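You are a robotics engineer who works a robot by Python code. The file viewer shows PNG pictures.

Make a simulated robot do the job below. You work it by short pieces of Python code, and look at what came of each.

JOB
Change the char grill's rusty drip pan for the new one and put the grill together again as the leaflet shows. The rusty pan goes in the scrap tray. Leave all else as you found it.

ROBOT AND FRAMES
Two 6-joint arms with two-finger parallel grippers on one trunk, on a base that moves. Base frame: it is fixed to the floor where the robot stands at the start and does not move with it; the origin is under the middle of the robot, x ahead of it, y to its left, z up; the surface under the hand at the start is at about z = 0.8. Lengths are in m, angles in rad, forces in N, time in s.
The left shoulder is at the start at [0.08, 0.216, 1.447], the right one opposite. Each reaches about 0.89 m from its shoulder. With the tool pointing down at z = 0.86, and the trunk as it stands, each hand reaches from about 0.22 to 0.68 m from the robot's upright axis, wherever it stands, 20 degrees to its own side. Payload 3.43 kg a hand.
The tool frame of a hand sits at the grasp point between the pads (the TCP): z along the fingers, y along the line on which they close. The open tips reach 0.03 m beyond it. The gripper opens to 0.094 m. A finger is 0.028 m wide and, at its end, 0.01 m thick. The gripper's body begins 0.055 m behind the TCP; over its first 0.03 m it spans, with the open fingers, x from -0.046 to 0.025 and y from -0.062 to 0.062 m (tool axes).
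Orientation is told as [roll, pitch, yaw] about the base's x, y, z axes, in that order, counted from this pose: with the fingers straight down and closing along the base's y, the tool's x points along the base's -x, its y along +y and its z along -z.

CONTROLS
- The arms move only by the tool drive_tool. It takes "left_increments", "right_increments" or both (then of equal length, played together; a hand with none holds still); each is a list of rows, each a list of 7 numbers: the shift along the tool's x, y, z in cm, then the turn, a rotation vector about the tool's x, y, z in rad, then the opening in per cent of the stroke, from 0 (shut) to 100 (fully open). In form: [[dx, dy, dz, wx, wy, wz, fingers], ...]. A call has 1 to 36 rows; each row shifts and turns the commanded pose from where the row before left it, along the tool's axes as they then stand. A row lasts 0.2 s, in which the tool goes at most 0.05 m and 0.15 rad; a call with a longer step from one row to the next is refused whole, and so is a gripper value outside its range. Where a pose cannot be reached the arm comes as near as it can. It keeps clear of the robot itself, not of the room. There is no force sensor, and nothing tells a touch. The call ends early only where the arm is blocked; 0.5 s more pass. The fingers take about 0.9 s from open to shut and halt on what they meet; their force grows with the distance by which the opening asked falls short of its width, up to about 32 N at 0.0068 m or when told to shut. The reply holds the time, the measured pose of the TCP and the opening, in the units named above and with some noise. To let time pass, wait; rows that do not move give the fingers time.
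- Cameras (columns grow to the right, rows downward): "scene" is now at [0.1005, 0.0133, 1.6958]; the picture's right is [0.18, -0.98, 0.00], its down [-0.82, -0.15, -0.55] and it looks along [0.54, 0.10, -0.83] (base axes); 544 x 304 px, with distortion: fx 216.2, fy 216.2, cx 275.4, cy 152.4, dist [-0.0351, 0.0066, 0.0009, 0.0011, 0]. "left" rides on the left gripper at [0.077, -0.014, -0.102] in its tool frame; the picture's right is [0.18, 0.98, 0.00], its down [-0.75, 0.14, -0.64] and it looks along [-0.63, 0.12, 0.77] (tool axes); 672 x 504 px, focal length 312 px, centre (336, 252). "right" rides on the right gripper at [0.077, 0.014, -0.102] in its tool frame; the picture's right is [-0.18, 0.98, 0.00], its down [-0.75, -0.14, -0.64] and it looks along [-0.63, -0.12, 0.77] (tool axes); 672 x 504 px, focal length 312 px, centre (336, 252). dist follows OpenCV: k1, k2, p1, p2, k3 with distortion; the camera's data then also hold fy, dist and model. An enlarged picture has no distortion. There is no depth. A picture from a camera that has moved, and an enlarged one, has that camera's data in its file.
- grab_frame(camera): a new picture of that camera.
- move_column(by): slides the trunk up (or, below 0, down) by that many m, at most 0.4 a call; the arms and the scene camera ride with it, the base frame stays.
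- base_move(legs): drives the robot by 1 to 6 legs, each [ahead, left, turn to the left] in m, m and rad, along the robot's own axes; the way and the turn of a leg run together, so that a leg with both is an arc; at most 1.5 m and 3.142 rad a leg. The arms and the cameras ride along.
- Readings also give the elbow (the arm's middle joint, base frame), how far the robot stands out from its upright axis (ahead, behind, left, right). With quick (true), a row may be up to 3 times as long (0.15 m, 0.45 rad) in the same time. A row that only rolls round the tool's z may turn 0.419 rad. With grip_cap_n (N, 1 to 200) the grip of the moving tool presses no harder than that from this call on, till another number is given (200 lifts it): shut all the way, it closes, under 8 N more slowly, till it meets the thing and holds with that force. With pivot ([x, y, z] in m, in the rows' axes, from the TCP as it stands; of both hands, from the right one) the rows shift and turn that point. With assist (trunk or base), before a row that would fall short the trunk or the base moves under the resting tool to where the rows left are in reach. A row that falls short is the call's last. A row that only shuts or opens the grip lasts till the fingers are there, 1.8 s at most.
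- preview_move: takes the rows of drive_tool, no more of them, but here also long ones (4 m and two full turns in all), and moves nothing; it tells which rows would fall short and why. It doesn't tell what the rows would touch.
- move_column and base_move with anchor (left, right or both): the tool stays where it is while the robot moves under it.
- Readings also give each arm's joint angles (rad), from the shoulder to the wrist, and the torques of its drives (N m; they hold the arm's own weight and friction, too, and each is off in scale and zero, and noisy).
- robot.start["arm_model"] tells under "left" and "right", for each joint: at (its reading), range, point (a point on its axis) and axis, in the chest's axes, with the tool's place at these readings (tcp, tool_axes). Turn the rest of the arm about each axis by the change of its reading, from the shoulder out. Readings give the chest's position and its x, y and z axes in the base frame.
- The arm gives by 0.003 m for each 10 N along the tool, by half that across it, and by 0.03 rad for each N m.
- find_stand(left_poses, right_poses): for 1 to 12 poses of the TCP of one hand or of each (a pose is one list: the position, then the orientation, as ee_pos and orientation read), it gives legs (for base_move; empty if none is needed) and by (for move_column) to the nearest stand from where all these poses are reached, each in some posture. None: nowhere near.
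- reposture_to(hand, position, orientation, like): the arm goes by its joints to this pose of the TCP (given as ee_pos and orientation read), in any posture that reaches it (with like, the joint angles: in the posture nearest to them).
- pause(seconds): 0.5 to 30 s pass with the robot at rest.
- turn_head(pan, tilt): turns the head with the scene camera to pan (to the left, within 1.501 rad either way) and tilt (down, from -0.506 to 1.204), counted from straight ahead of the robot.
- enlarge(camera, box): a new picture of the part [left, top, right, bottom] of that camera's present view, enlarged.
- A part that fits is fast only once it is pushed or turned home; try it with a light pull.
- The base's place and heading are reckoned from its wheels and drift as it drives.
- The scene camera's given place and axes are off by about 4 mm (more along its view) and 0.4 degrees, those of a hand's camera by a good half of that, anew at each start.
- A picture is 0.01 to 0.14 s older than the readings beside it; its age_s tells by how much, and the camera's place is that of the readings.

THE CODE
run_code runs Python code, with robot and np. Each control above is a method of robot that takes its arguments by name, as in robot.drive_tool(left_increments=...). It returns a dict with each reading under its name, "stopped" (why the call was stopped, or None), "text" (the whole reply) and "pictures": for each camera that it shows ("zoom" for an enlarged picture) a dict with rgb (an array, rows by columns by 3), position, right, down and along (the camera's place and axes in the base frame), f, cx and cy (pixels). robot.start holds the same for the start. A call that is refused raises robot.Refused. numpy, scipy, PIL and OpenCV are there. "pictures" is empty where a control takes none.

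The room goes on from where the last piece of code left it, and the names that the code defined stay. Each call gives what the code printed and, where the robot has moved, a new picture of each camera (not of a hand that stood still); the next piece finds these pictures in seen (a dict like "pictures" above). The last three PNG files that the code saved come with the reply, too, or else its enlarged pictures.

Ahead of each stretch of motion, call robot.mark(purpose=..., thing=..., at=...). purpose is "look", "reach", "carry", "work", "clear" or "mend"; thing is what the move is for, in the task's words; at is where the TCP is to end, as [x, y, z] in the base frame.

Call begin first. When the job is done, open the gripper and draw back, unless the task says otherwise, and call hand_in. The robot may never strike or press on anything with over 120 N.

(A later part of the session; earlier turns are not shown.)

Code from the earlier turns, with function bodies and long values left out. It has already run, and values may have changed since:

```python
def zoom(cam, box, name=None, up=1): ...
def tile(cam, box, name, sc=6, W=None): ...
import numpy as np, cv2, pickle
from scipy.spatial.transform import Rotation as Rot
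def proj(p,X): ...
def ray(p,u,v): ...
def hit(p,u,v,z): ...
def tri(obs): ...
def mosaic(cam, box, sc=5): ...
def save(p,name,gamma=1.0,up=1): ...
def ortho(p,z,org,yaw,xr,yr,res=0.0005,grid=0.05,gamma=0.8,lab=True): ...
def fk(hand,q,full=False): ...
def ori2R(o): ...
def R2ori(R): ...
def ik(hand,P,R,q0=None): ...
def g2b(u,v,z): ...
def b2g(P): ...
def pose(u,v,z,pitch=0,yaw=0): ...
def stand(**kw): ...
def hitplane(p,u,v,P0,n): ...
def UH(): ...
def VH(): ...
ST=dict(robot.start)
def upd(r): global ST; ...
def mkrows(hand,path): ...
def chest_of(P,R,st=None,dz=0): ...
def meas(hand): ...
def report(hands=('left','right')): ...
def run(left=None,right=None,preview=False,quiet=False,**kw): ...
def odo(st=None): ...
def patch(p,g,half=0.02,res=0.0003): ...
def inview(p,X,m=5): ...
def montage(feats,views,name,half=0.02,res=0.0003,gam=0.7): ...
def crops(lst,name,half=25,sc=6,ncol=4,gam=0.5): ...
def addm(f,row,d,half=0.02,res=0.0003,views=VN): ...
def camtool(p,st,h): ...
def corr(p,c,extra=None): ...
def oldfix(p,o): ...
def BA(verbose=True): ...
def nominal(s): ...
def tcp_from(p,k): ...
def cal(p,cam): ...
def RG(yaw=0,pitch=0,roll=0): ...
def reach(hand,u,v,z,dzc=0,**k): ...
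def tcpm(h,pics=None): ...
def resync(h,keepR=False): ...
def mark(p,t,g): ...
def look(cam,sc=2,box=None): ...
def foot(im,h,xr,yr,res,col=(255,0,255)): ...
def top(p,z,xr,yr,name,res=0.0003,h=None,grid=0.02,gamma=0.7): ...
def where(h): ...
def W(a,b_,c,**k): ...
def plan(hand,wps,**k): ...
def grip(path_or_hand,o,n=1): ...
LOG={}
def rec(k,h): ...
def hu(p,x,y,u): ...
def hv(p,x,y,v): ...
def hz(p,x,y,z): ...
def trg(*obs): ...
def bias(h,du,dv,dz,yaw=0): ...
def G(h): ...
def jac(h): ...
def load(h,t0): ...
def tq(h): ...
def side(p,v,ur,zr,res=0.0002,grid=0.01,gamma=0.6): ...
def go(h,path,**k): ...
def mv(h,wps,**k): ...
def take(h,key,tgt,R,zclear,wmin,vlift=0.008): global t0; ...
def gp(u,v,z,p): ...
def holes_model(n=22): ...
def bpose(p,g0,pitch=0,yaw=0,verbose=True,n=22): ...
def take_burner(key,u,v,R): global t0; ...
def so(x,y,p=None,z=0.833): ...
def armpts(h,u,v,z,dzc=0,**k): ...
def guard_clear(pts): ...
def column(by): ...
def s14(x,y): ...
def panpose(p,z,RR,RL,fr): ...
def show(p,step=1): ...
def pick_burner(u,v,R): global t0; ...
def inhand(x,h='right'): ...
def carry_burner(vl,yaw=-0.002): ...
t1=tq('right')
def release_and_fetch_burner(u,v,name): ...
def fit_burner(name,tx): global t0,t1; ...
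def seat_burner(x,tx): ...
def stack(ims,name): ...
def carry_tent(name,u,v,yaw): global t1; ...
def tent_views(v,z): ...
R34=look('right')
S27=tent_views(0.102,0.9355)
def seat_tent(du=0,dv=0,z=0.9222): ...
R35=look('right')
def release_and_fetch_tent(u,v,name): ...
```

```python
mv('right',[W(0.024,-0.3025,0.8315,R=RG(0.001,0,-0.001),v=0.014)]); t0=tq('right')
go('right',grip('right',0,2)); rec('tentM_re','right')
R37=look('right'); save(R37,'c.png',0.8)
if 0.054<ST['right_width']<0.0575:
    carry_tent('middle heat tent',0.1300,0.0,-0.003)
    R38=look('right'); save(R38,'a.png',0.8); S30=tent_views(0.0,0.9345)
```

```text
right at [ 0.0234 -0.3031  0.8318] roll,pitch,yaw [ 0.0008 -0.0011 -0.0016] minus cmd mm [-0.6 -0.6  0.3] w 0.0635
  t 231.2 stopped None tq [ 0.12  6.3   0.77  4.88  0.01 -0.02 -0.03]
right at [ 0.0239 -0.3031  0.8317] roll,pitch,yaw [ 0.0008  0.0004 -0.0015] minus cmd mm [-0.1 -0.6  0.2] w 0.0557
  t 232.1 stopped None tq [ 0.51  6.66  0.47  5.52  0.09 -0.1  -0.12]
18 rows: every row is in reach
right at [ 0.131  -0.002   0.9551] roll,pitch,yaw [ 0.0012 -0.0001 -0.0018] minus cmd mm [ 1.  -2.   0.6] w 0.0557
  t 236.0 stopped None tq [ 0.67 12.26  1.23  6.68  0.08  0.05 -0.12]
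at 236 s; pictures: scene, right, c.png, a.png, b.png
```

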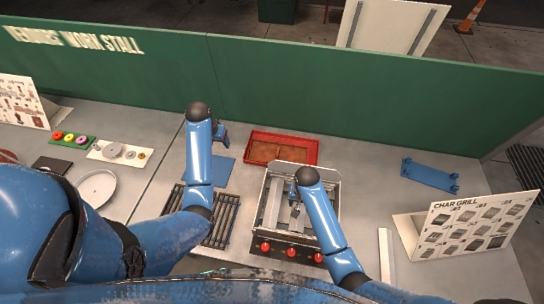

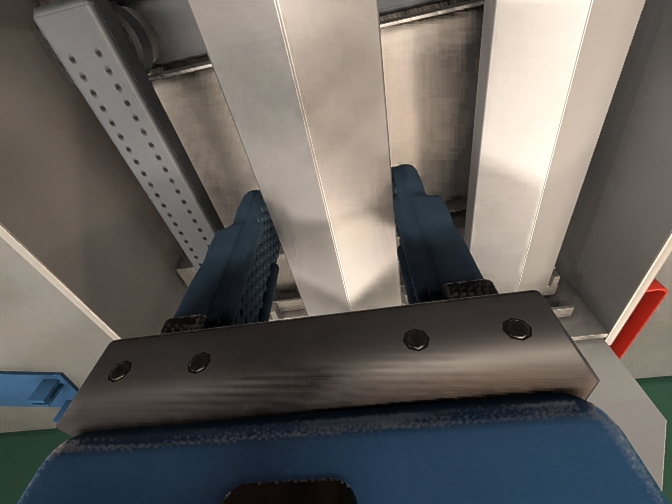

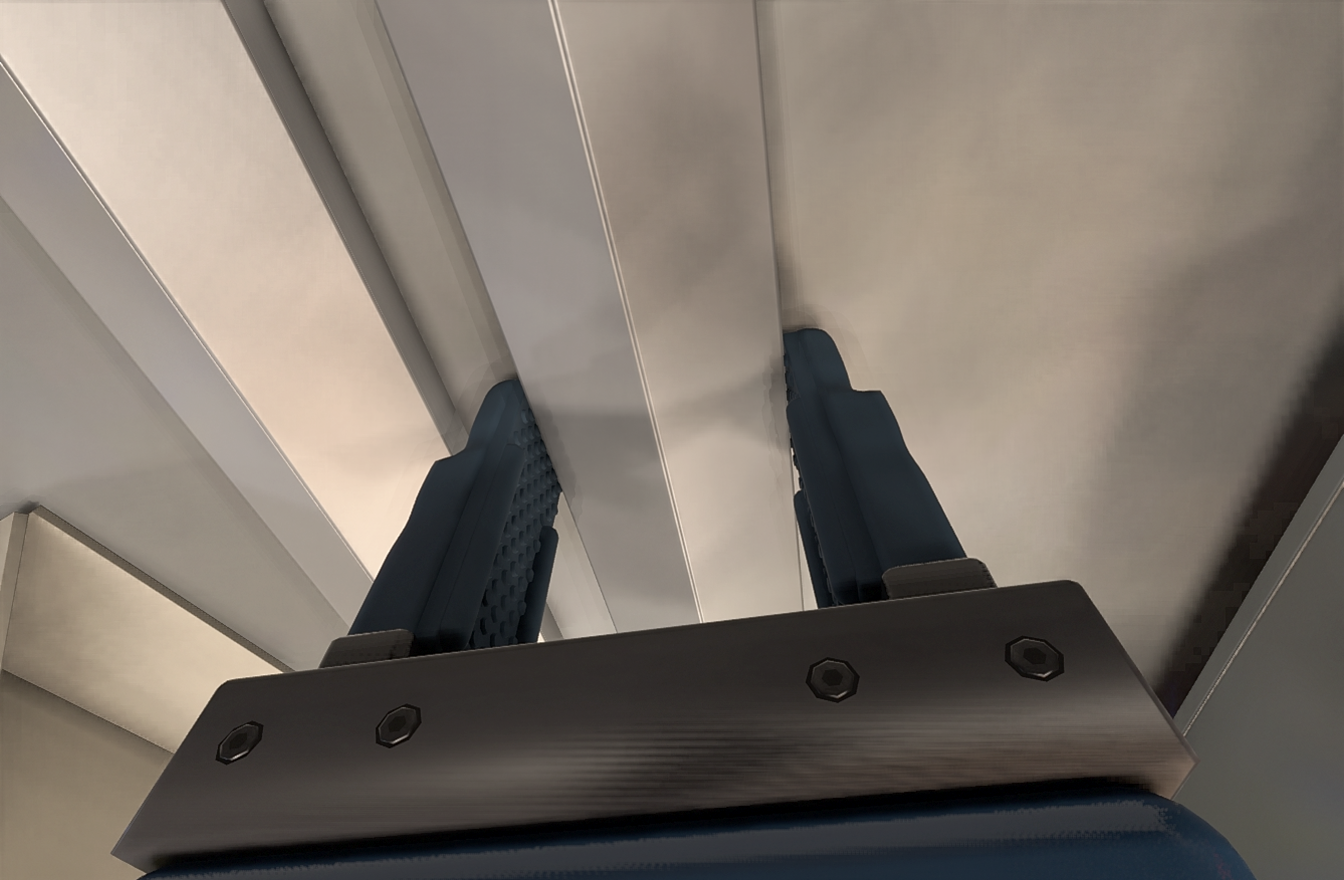

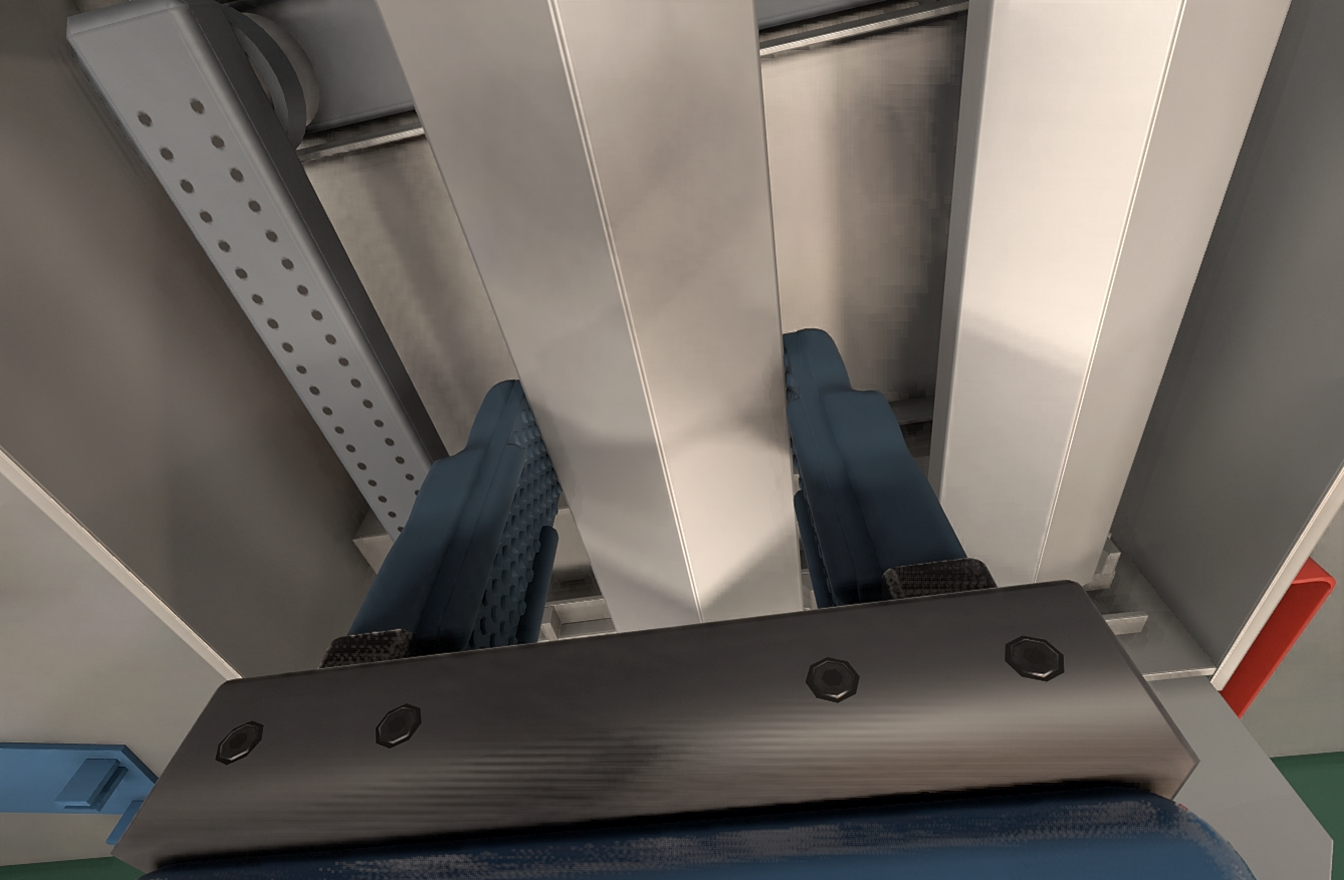

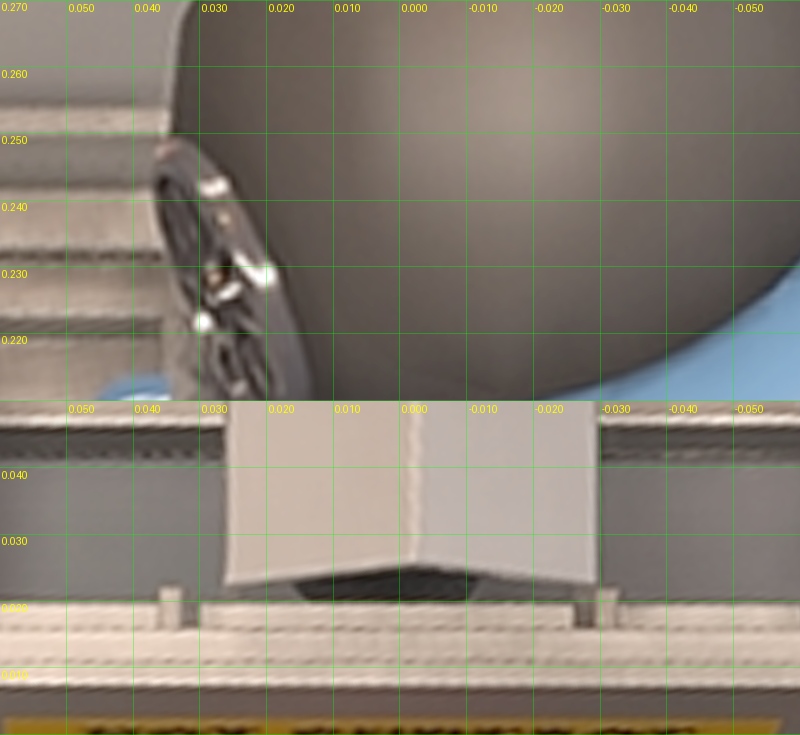

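```python
g=G('right')
mv('right',[W(g[0]-0.0003,g[1]+0.002,g[2]-0.004,R=RG(0.001,0,0),v=0.003,b=0.001),W(g[0]-0.0003,g[1]+0.002,0.9212,v=0.006)],acc=0.006,vend=0.003); load('right',t1)
R39=look('right'); save(R39,'a.png',0.8); S31=tent_views(0.0,0.904); save(LOG['tentM_in']['pic'],'c.png',0.8)
```

```text
right at [0.1301 0.0014 0.9213] roll,pitch,yaw [ 0.0012 -0.0001 -0.0024] minus cmd mm [ 0.4 -0.6  0.1] w 0.0557
  t 237.7 stopped None tq [ 0.6  12.72  1.06  5.68  0.14  0.03 -0.12]
  load [ 3.98  2.47 -3.26 -0.46  0.86 -0.  ] fz only -0.6 dtq [-0.07  0.46 -1.    0.06 -0.02  0.  ]
at 238 s; pictures: scene, right, a.png, b.png, c.png
```

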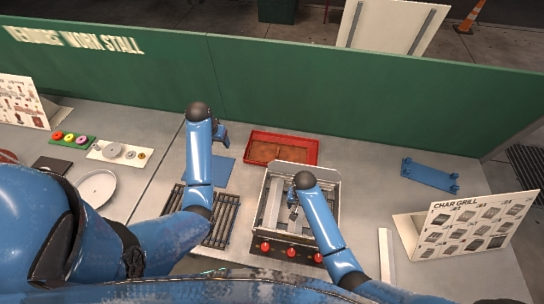

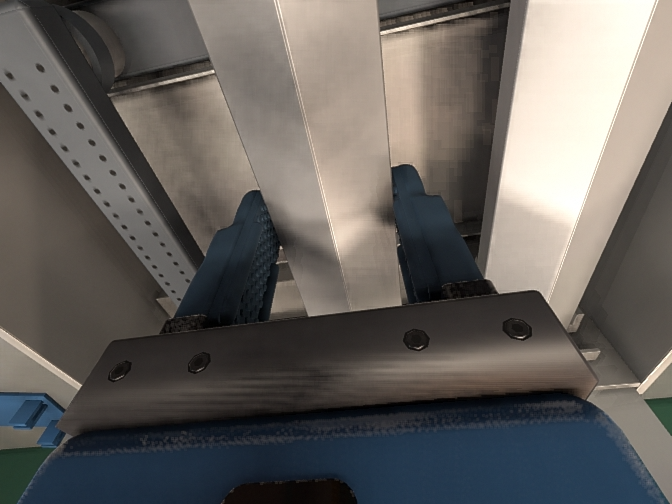

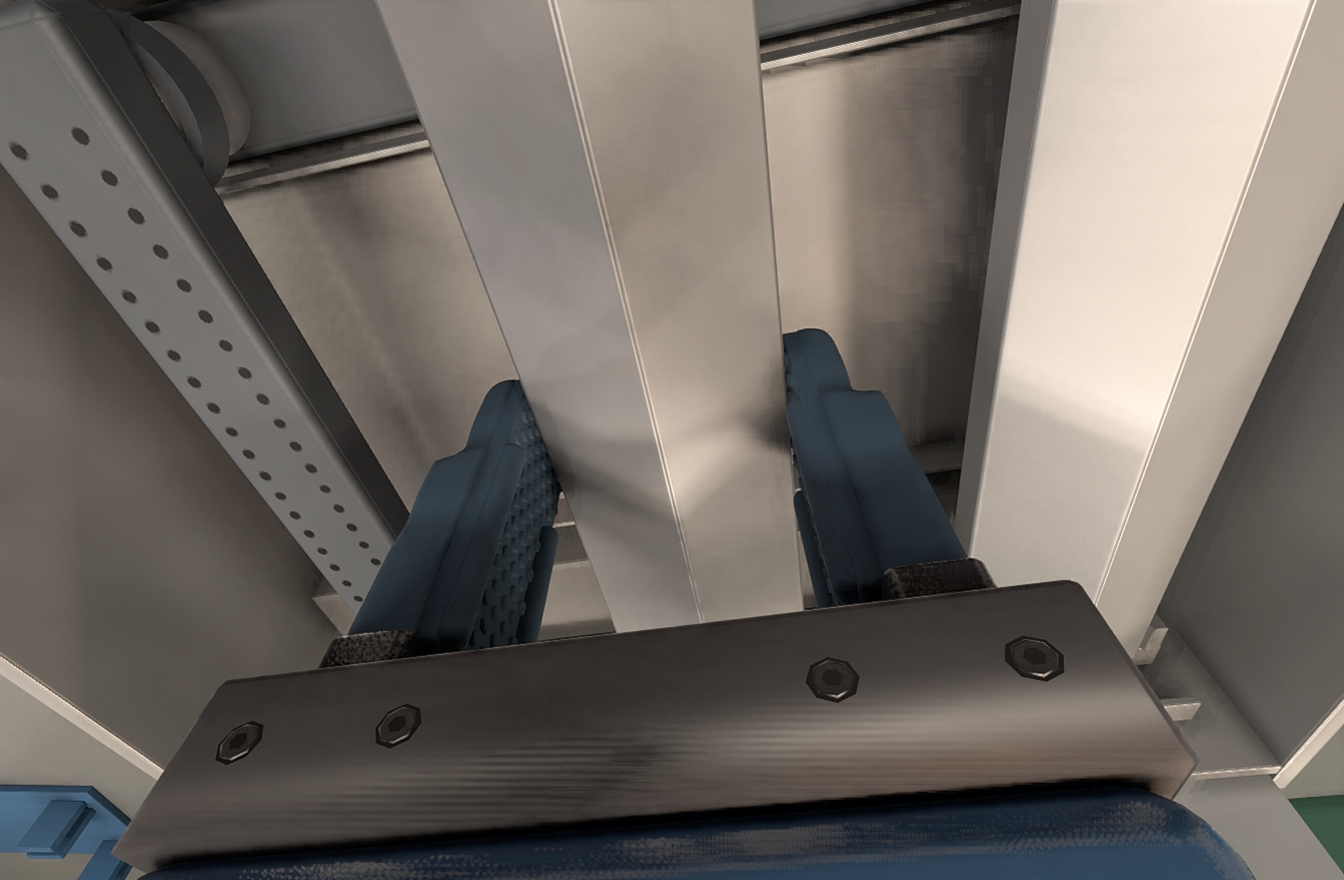

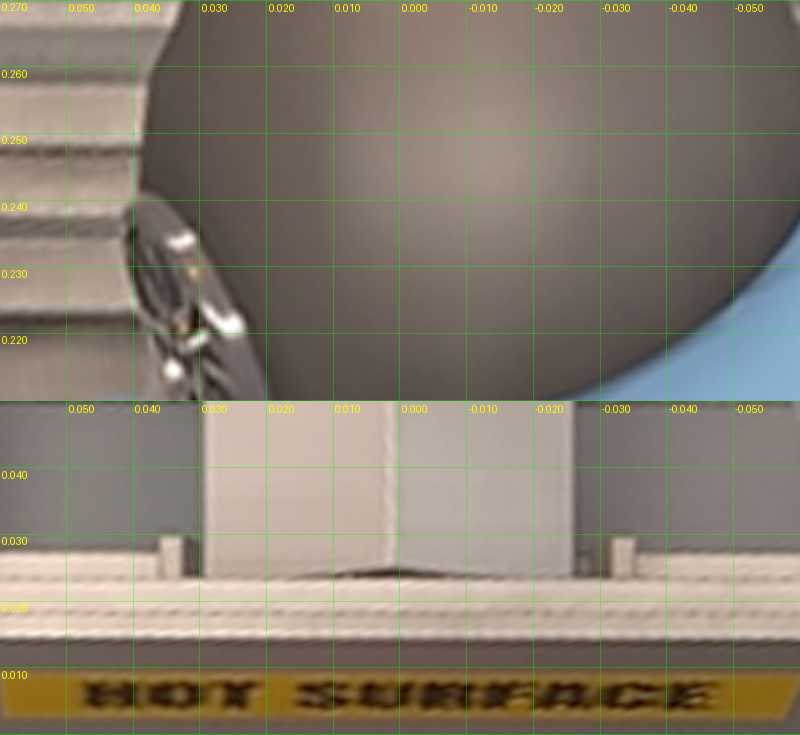

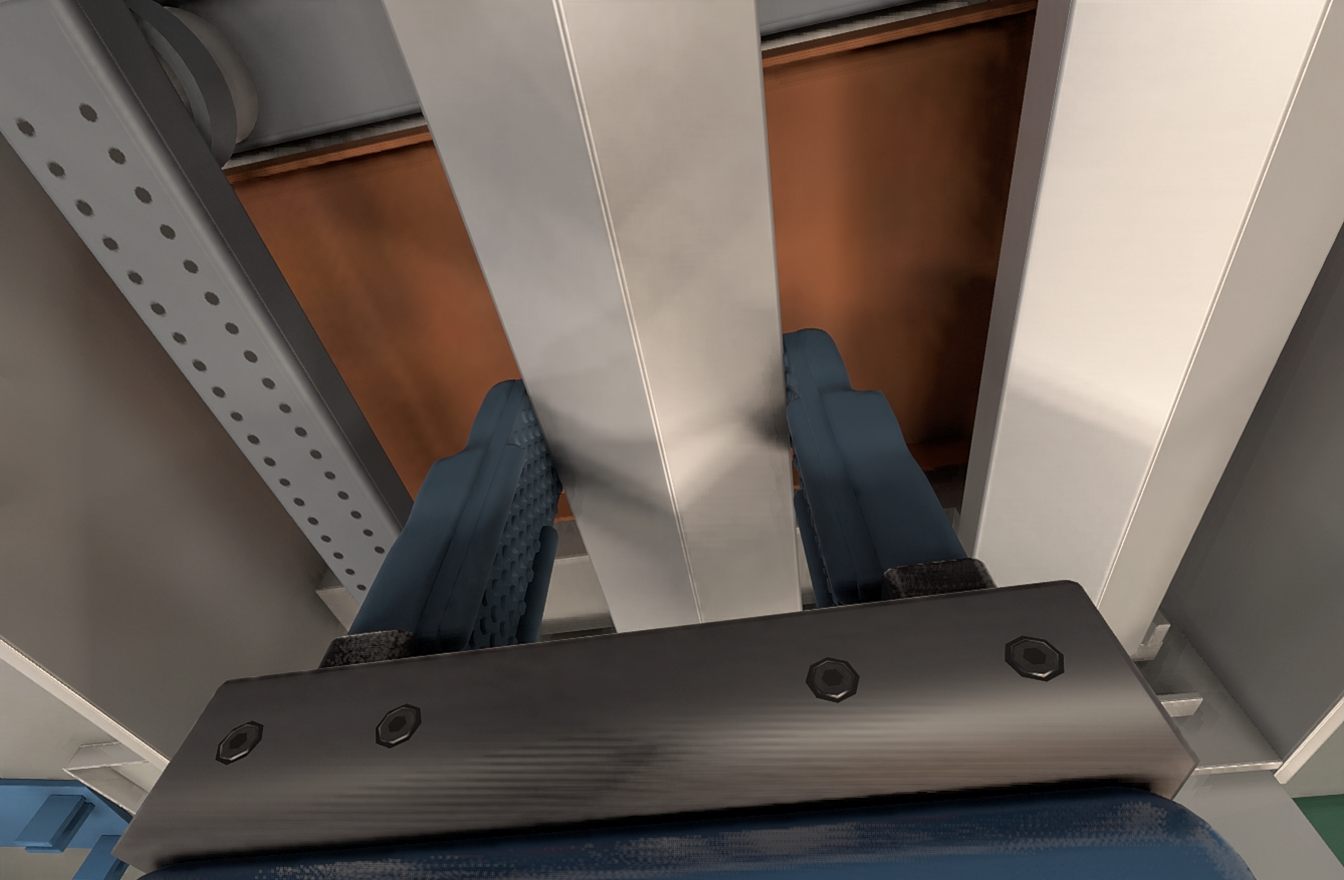

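```python
R40,S32=release_and_fetch_tent(0.0248,-0.381,'right heat tent')
```

```text
right at [0.1305 0.0015 0.9209] roll,pitch,yaw [ 0.0012  0.     -0.0024] minus cmd mm [ 0.8 -0.5 -0.3] w 0.0636
  t 238.4 stopped None tq [ 0.33 12.16  0.69  5.66  0.09 -0.03 -0.08]
15 rows: every row is in reach
right at [ 0.0239 -0.3807  0.8653] roll,pitch,yaw [ 0.0023  0.0002 -0.0023] minus cmd mm [-0.9  0.3 -0.7] w 0.0636
  t 241.8 stopped None tq [0.15 7.39 1.02 5.74 0.   0.03 0.01]
at 242 s; pictures: scene, right, a.png, b.png
```

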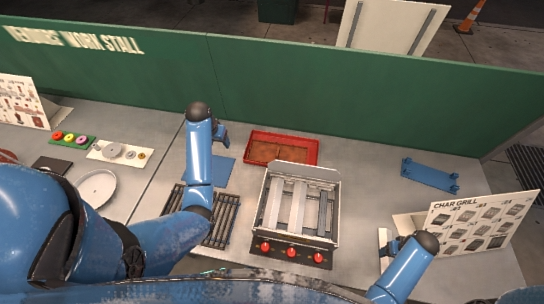

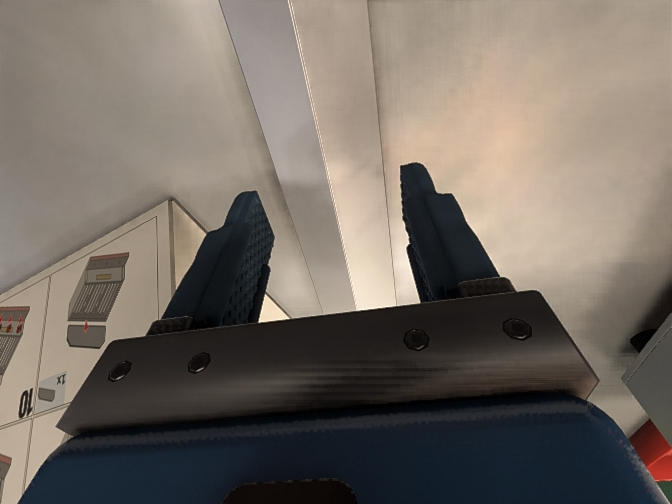

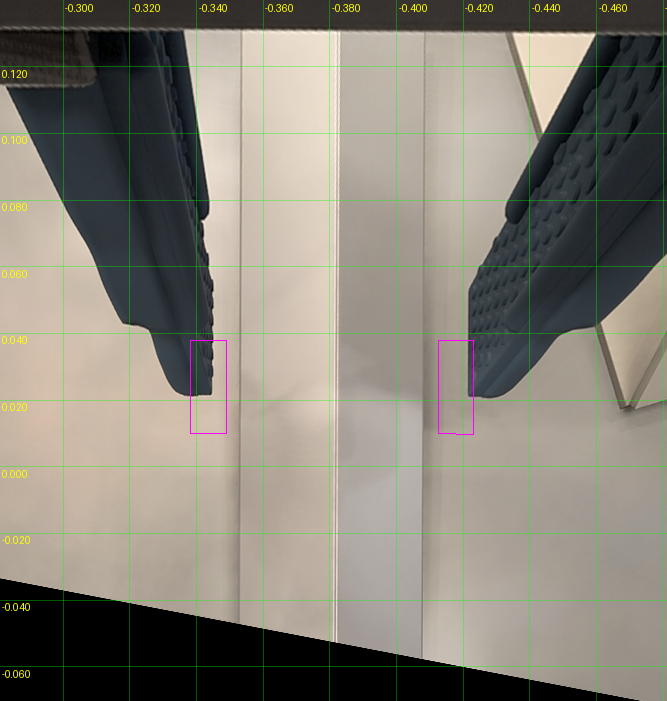

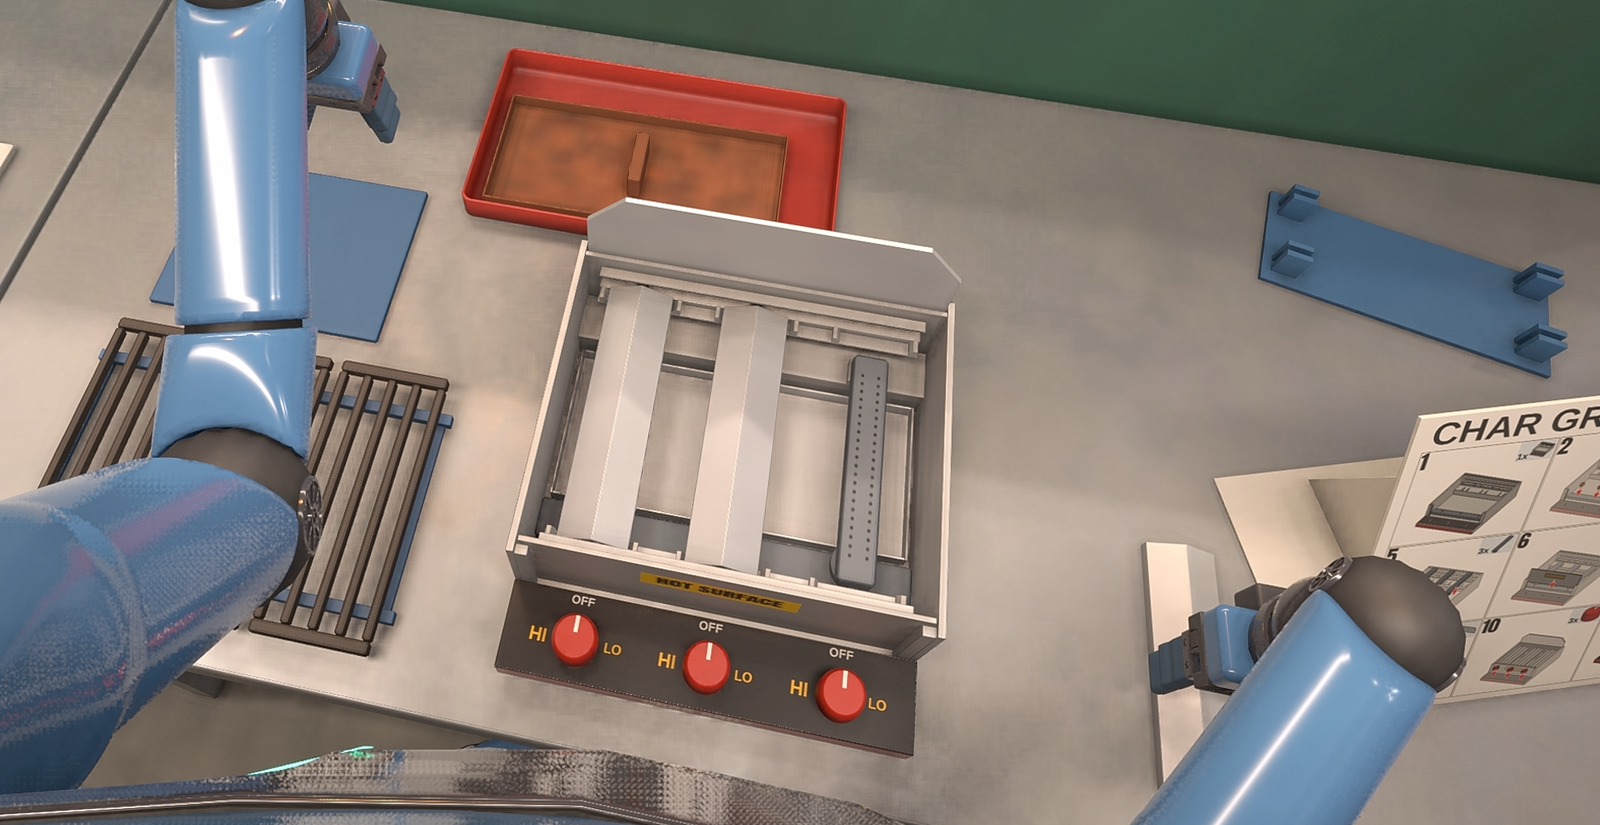

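```python
mv('right',[W(0.0255,-0.3808,0.8325,R=RG(-0.001,0,-0.001),v=0.014)]); t0=tq('right')
go('right',grip('right',0,2)); rec('tentR_re','right')
R41=look('right'); save(R41,'c.png',0.8)
if 0.054<ST['right_width']<0.0575:
    g=G('right'); u,v=0.1295,-0.1018; mark('carry','right heat tent',(u,v,0.923))
    p=plan('right',[W(g[0],g[1],g[2]+0.008,v=0.005,b=0),W(g[0],g[1],0.90,v=0.03,b=0.025),W(0.075,-0.26,0.992,b=0.035),W(u,v,0.992,R=RG(-0.001,0,0),b=0.02),W(u,v,0.9545,v=0.015)],acc=0.01,vend=0.004)
    r=run(right=p,preview=True)
    if 'every row' in r['text']:
        go('right',p); t1=tq('right')
        R42=look('right'); save(R42,'a.png',0.8); S33=tent_views(-0.102,0.9345)
```

```text
right at [ 0.0251 -0.3804  0.8321] roll,pitch,yaw [ 0.0016 -0.0007 -0.0012] minus cmd mm [-0.4  0.4 -0.4] w 0.0636
  t 242.8 stopped None tq [-0.04  7.76  0.88  5.3   0.01 -0.06 -0.14]
right at [ 0.0254 -0.3805  0.8319] roll,pitch,yaw [-0.0001 -0.0009 -0.0012] minus cmd mm [-0.1  0.3 -0.6] w 0.0554
  t 244.0 stopped None tq [ 1.04  7.92  1.41  5.42  0.06  0.   -0.14]
16 rows: every row is in reach
right at [ 0.1279 -0.1021  0.9538] roll,pitch,yaw [ 0.0005  0.0019 -0.0026] minus cmd mm [-1.6 -0.3 -0.7] w 0.0554
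  t 247.7 stopped None tq [ 0.21 10.55  0.73  6.28  0.01  0.03 -0.06]
at 248 s; pictures: scene, right, c.png, a.png, b.png
```

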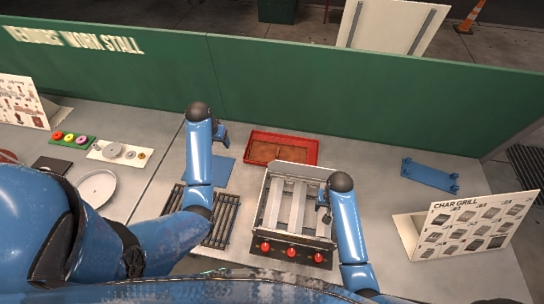

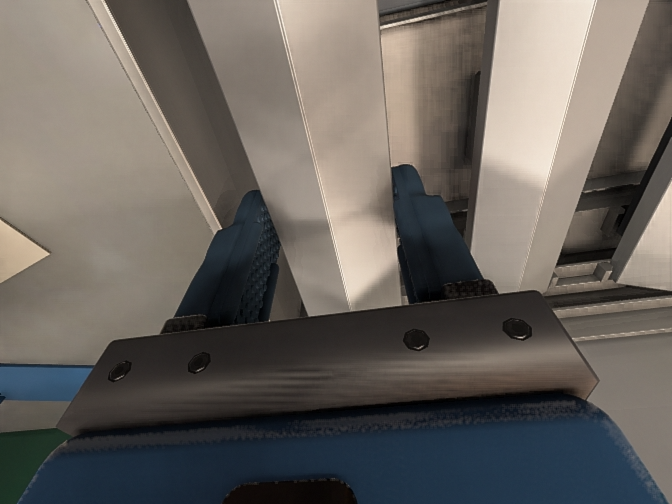

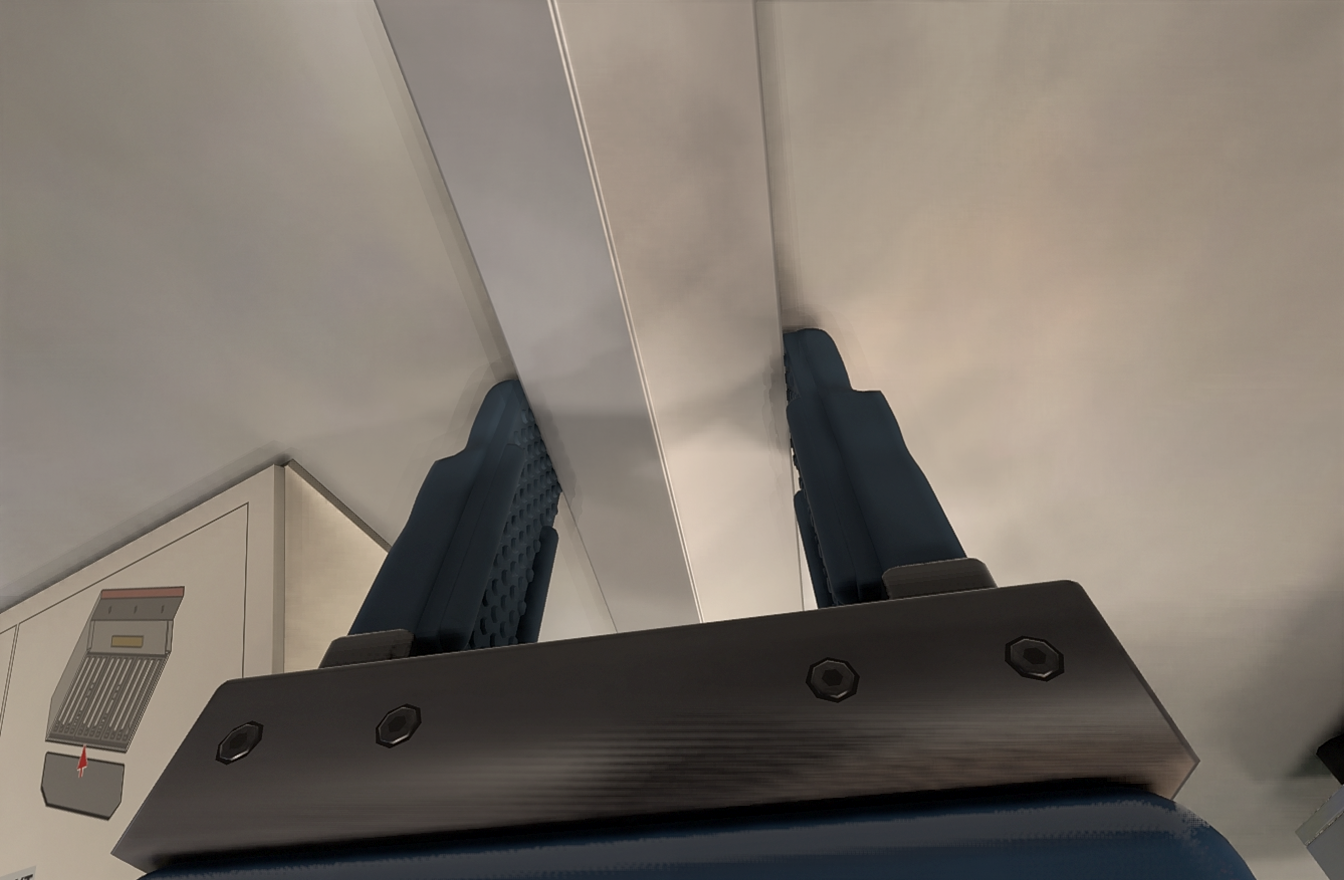

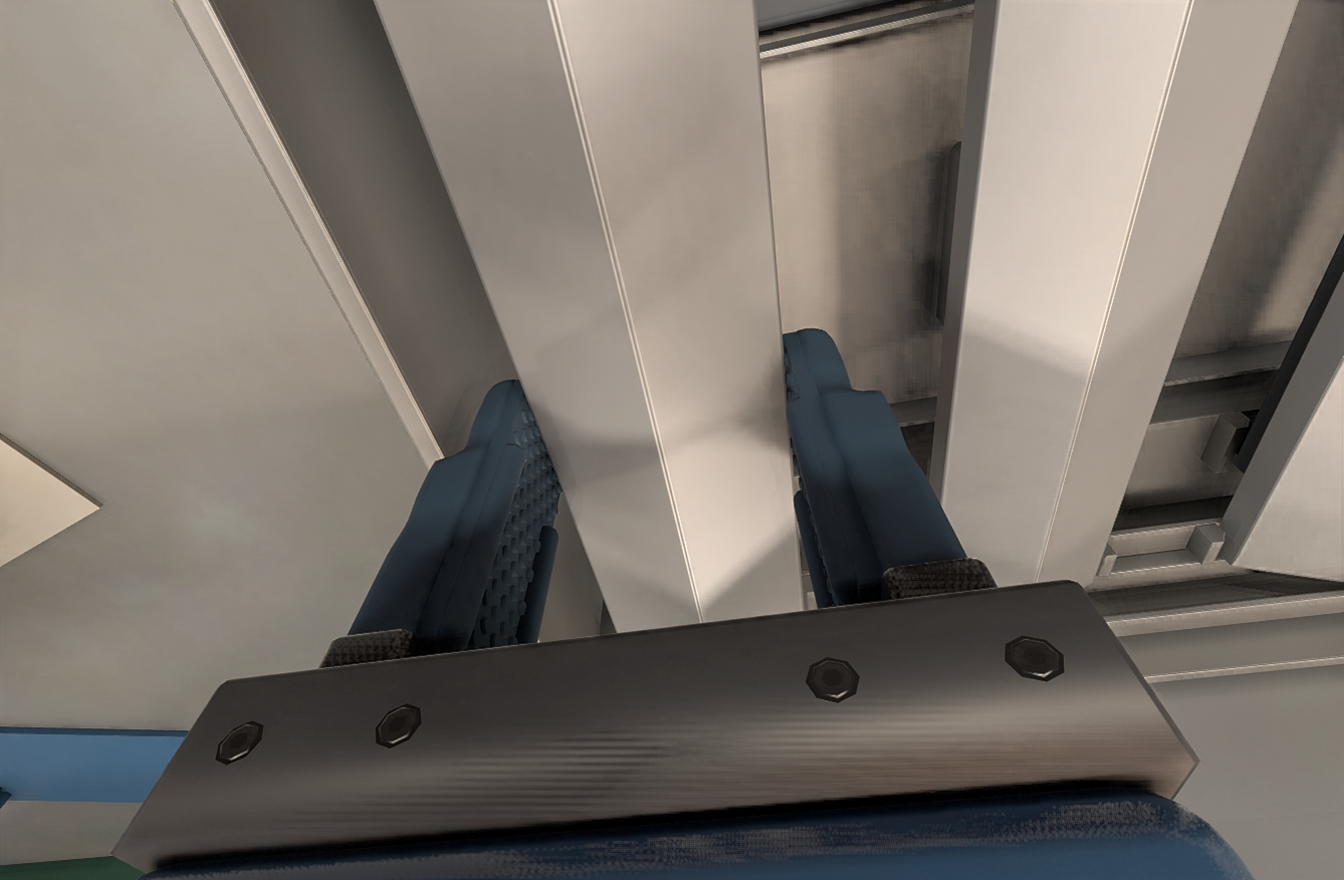

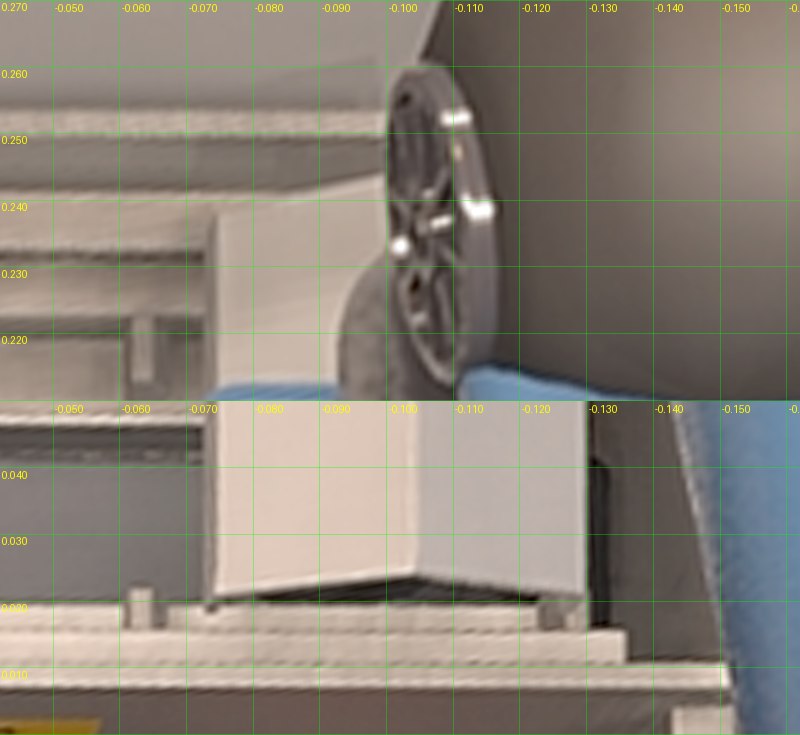

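```python
seat_tent(du=0.0011,dv=0.0,z=0.9216)
R43=look('right'); save(R43,'a.png',0.8); S34=tent_views(-0.102,0.904)
```

```text
right at [ 0.1295 -0.1014  0.9216] roll,pitch,yaw [-0.0005 -0.0004 -0.0024] minus cmd mm [-1.1  0.4 -0. ] w 0.0554
  t 249.5 stopped None tq [ 1.07 10.83  0.99  5.59  0.11 -0.08 -0.18]
  load [ 3.43 -2.03 -1.89  0.48  0.83  0.12] fz only -0.6 dtq [ 0.86  0.28 -0.69  0.1  -0.11 -0.12]
at 249 s; pictures: scene, right, a.png, b.png
```

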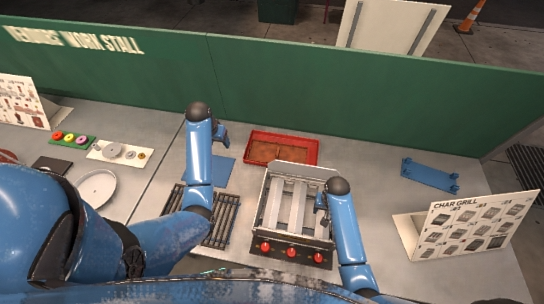

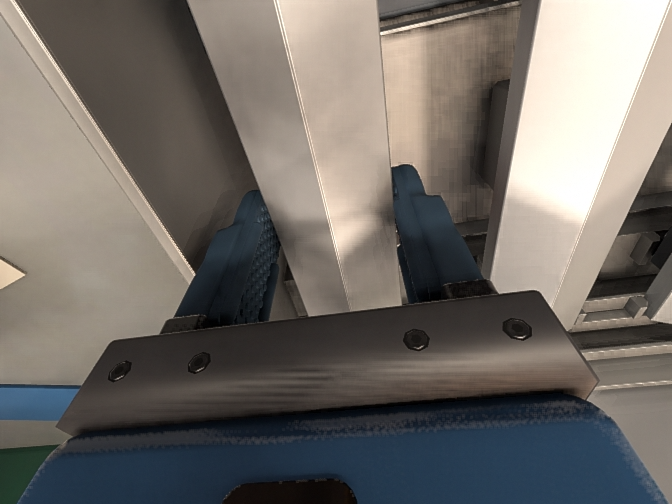

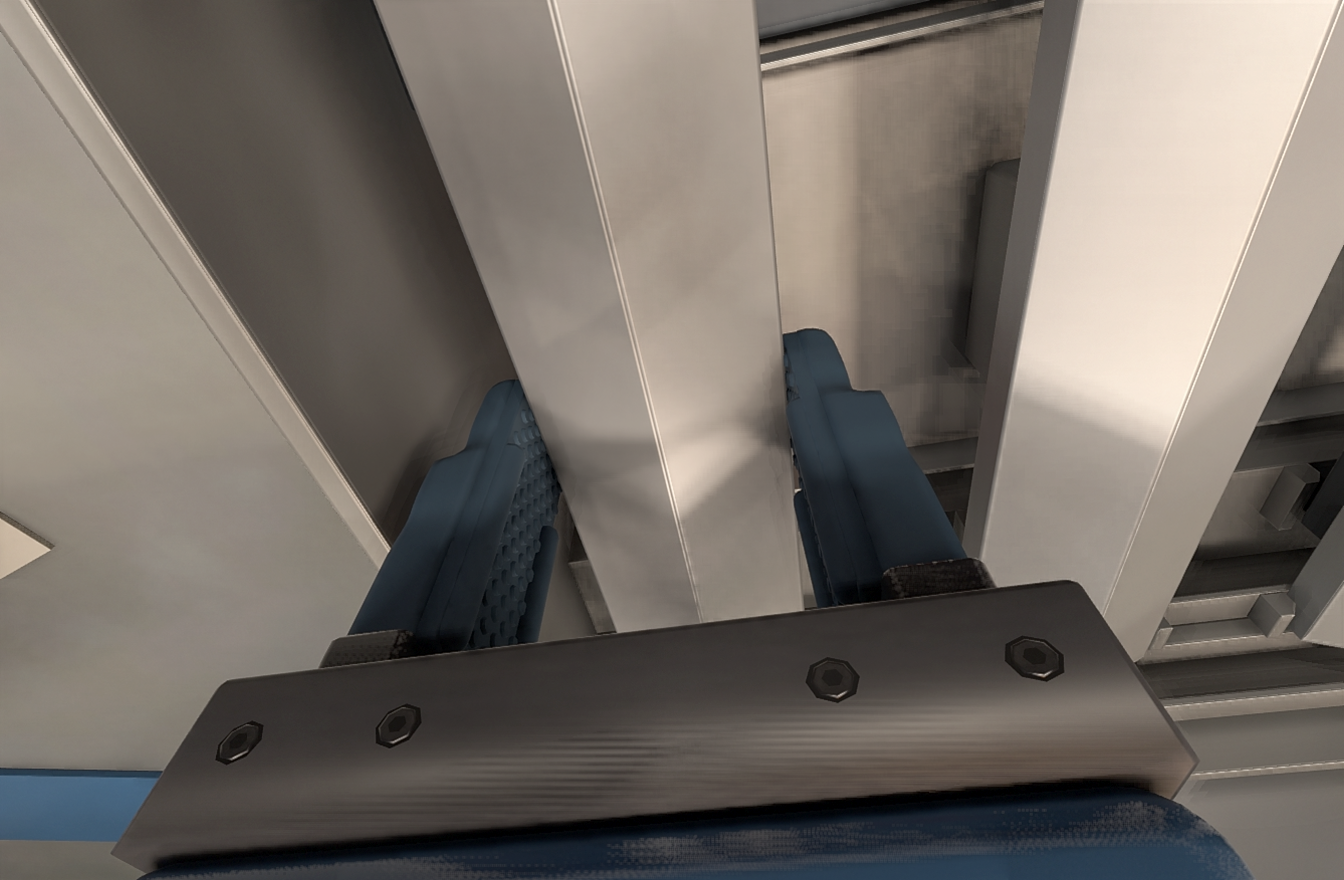

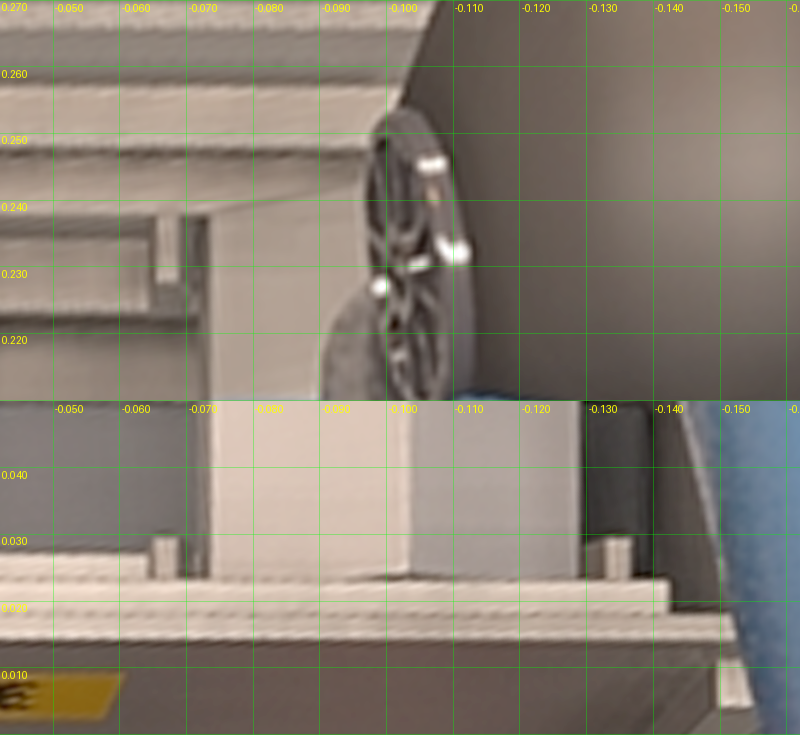

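```python
g=G('right')
mark('clear','right heat tent',(0.11,-0.30,1.0))
go('right',grip('right',68,1))
pr=plan('right',[W(g[0],g[1],0.945,v=0.018,b=0.008),W(g[0]-0.002,g[1]-0.002,0.995,b=0.025),W(0.11,-0.30,1.0,o=100)])
pl=plan('left',[W(0.043,0.3155,0.91,R=RG(0,0),b=0.03),W(0.043,0.3155,0.872,v=0.02)])
r=run(pl,pr,preview=True)
if 'every row' in r['text']:
    mark('reach','right grate',(0.043,0.3155,0.831))
    run(pl,pr,quiet=True); where('left'); where('right')
    L30=look('left'); top(L30,0.8205,(-0.06,0.17),(0.22,0.42),'a.png',res=0.00025,h='left',grid=0.01)
    S35=look('scene'); save(S35,'b.png',0.8)
for k in ['grateR_in','grateM_in','grateL_in','grateR_out','grateM_out','grateL_out']:
    L=LOG[k]; e=Rot.from_matrix(L['R']@RG().T).as_rotvec(); ec=Rot.from_matrix(L['cmdR']@RG().T).as_rotvec()
    print(k,np.round(L['g'],4),np.round(L['cmd'],4),np.round([e@UH(),e@VH(),e[2]],4),np.round([ec@UH(),ec@VH(),ec[2]],4),L['w'])
```

```text
right at [ 0.1293 -0.1023  0.922 ] roll,pitch,yaw [-0.001  -0.0007 -0.0024] minus cmd mm [-1.3 -0.5  0.4] w 0.0636
  t 250.2 stopped None tq [ 0.21  9.08  1.13  5.87  0.01 -0.08 -0.04]
10 rows: every row is in reach
left at [0.041  0.3148 0.8734] roll,pitch,yaw [-0.0004 -0.0021  0.    ] minus cmd mm [-2.  -0.7  1.4] w 0.0589
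right at [ 0.11   -0.3     0.9992] roll,pitch,yaw [-0.0002 -0.0013 -0.0022] minus cmd mm [-0.   0.  -0.8] w 0.0936
grateR_in [ 0.1314 -0.103   0.939 ] [ 0.1312 -0.1025  0.9402] [ 0.0011 -0.004   0.0001] [ 0.002 -0.003  0.001] 0.0537
grateM_in [0.1313 0.0012 0.9387] [0.1312 0.0012 0.9398] [-0.0006  0.0048  0.0025] [0.    0.    0.003] 0.0538
grateL_in [0.1312 0.1036 0.9391] [0.1295 0.1005 0.939 ] [0.0011 0.0013 0.0031] [ 0.  0. -0.] 0.0538
grateR_out [0.0419 0.3149 0.8303] [0.043  0.315  0.8295] [-0.0004 -0.0006 -0.001 ] [ 0.    -0.002 -0.   ] 0.0586
grateM_out [0.0428 0.4255 0.8305] [0.043  0.425  0.8292] [-0.0004  0.0021  0.0012] [ 0.  0. -0.] 0.0586
grateL_out [0.0428 0.5347 0.8305] [0.0437 0.5348 0.8298] [0.0004 0.0015 0.0039] [0.    0.    0.003] 0.0587
at 253 s; pictures: scene, right, left, a.png, b.png
```

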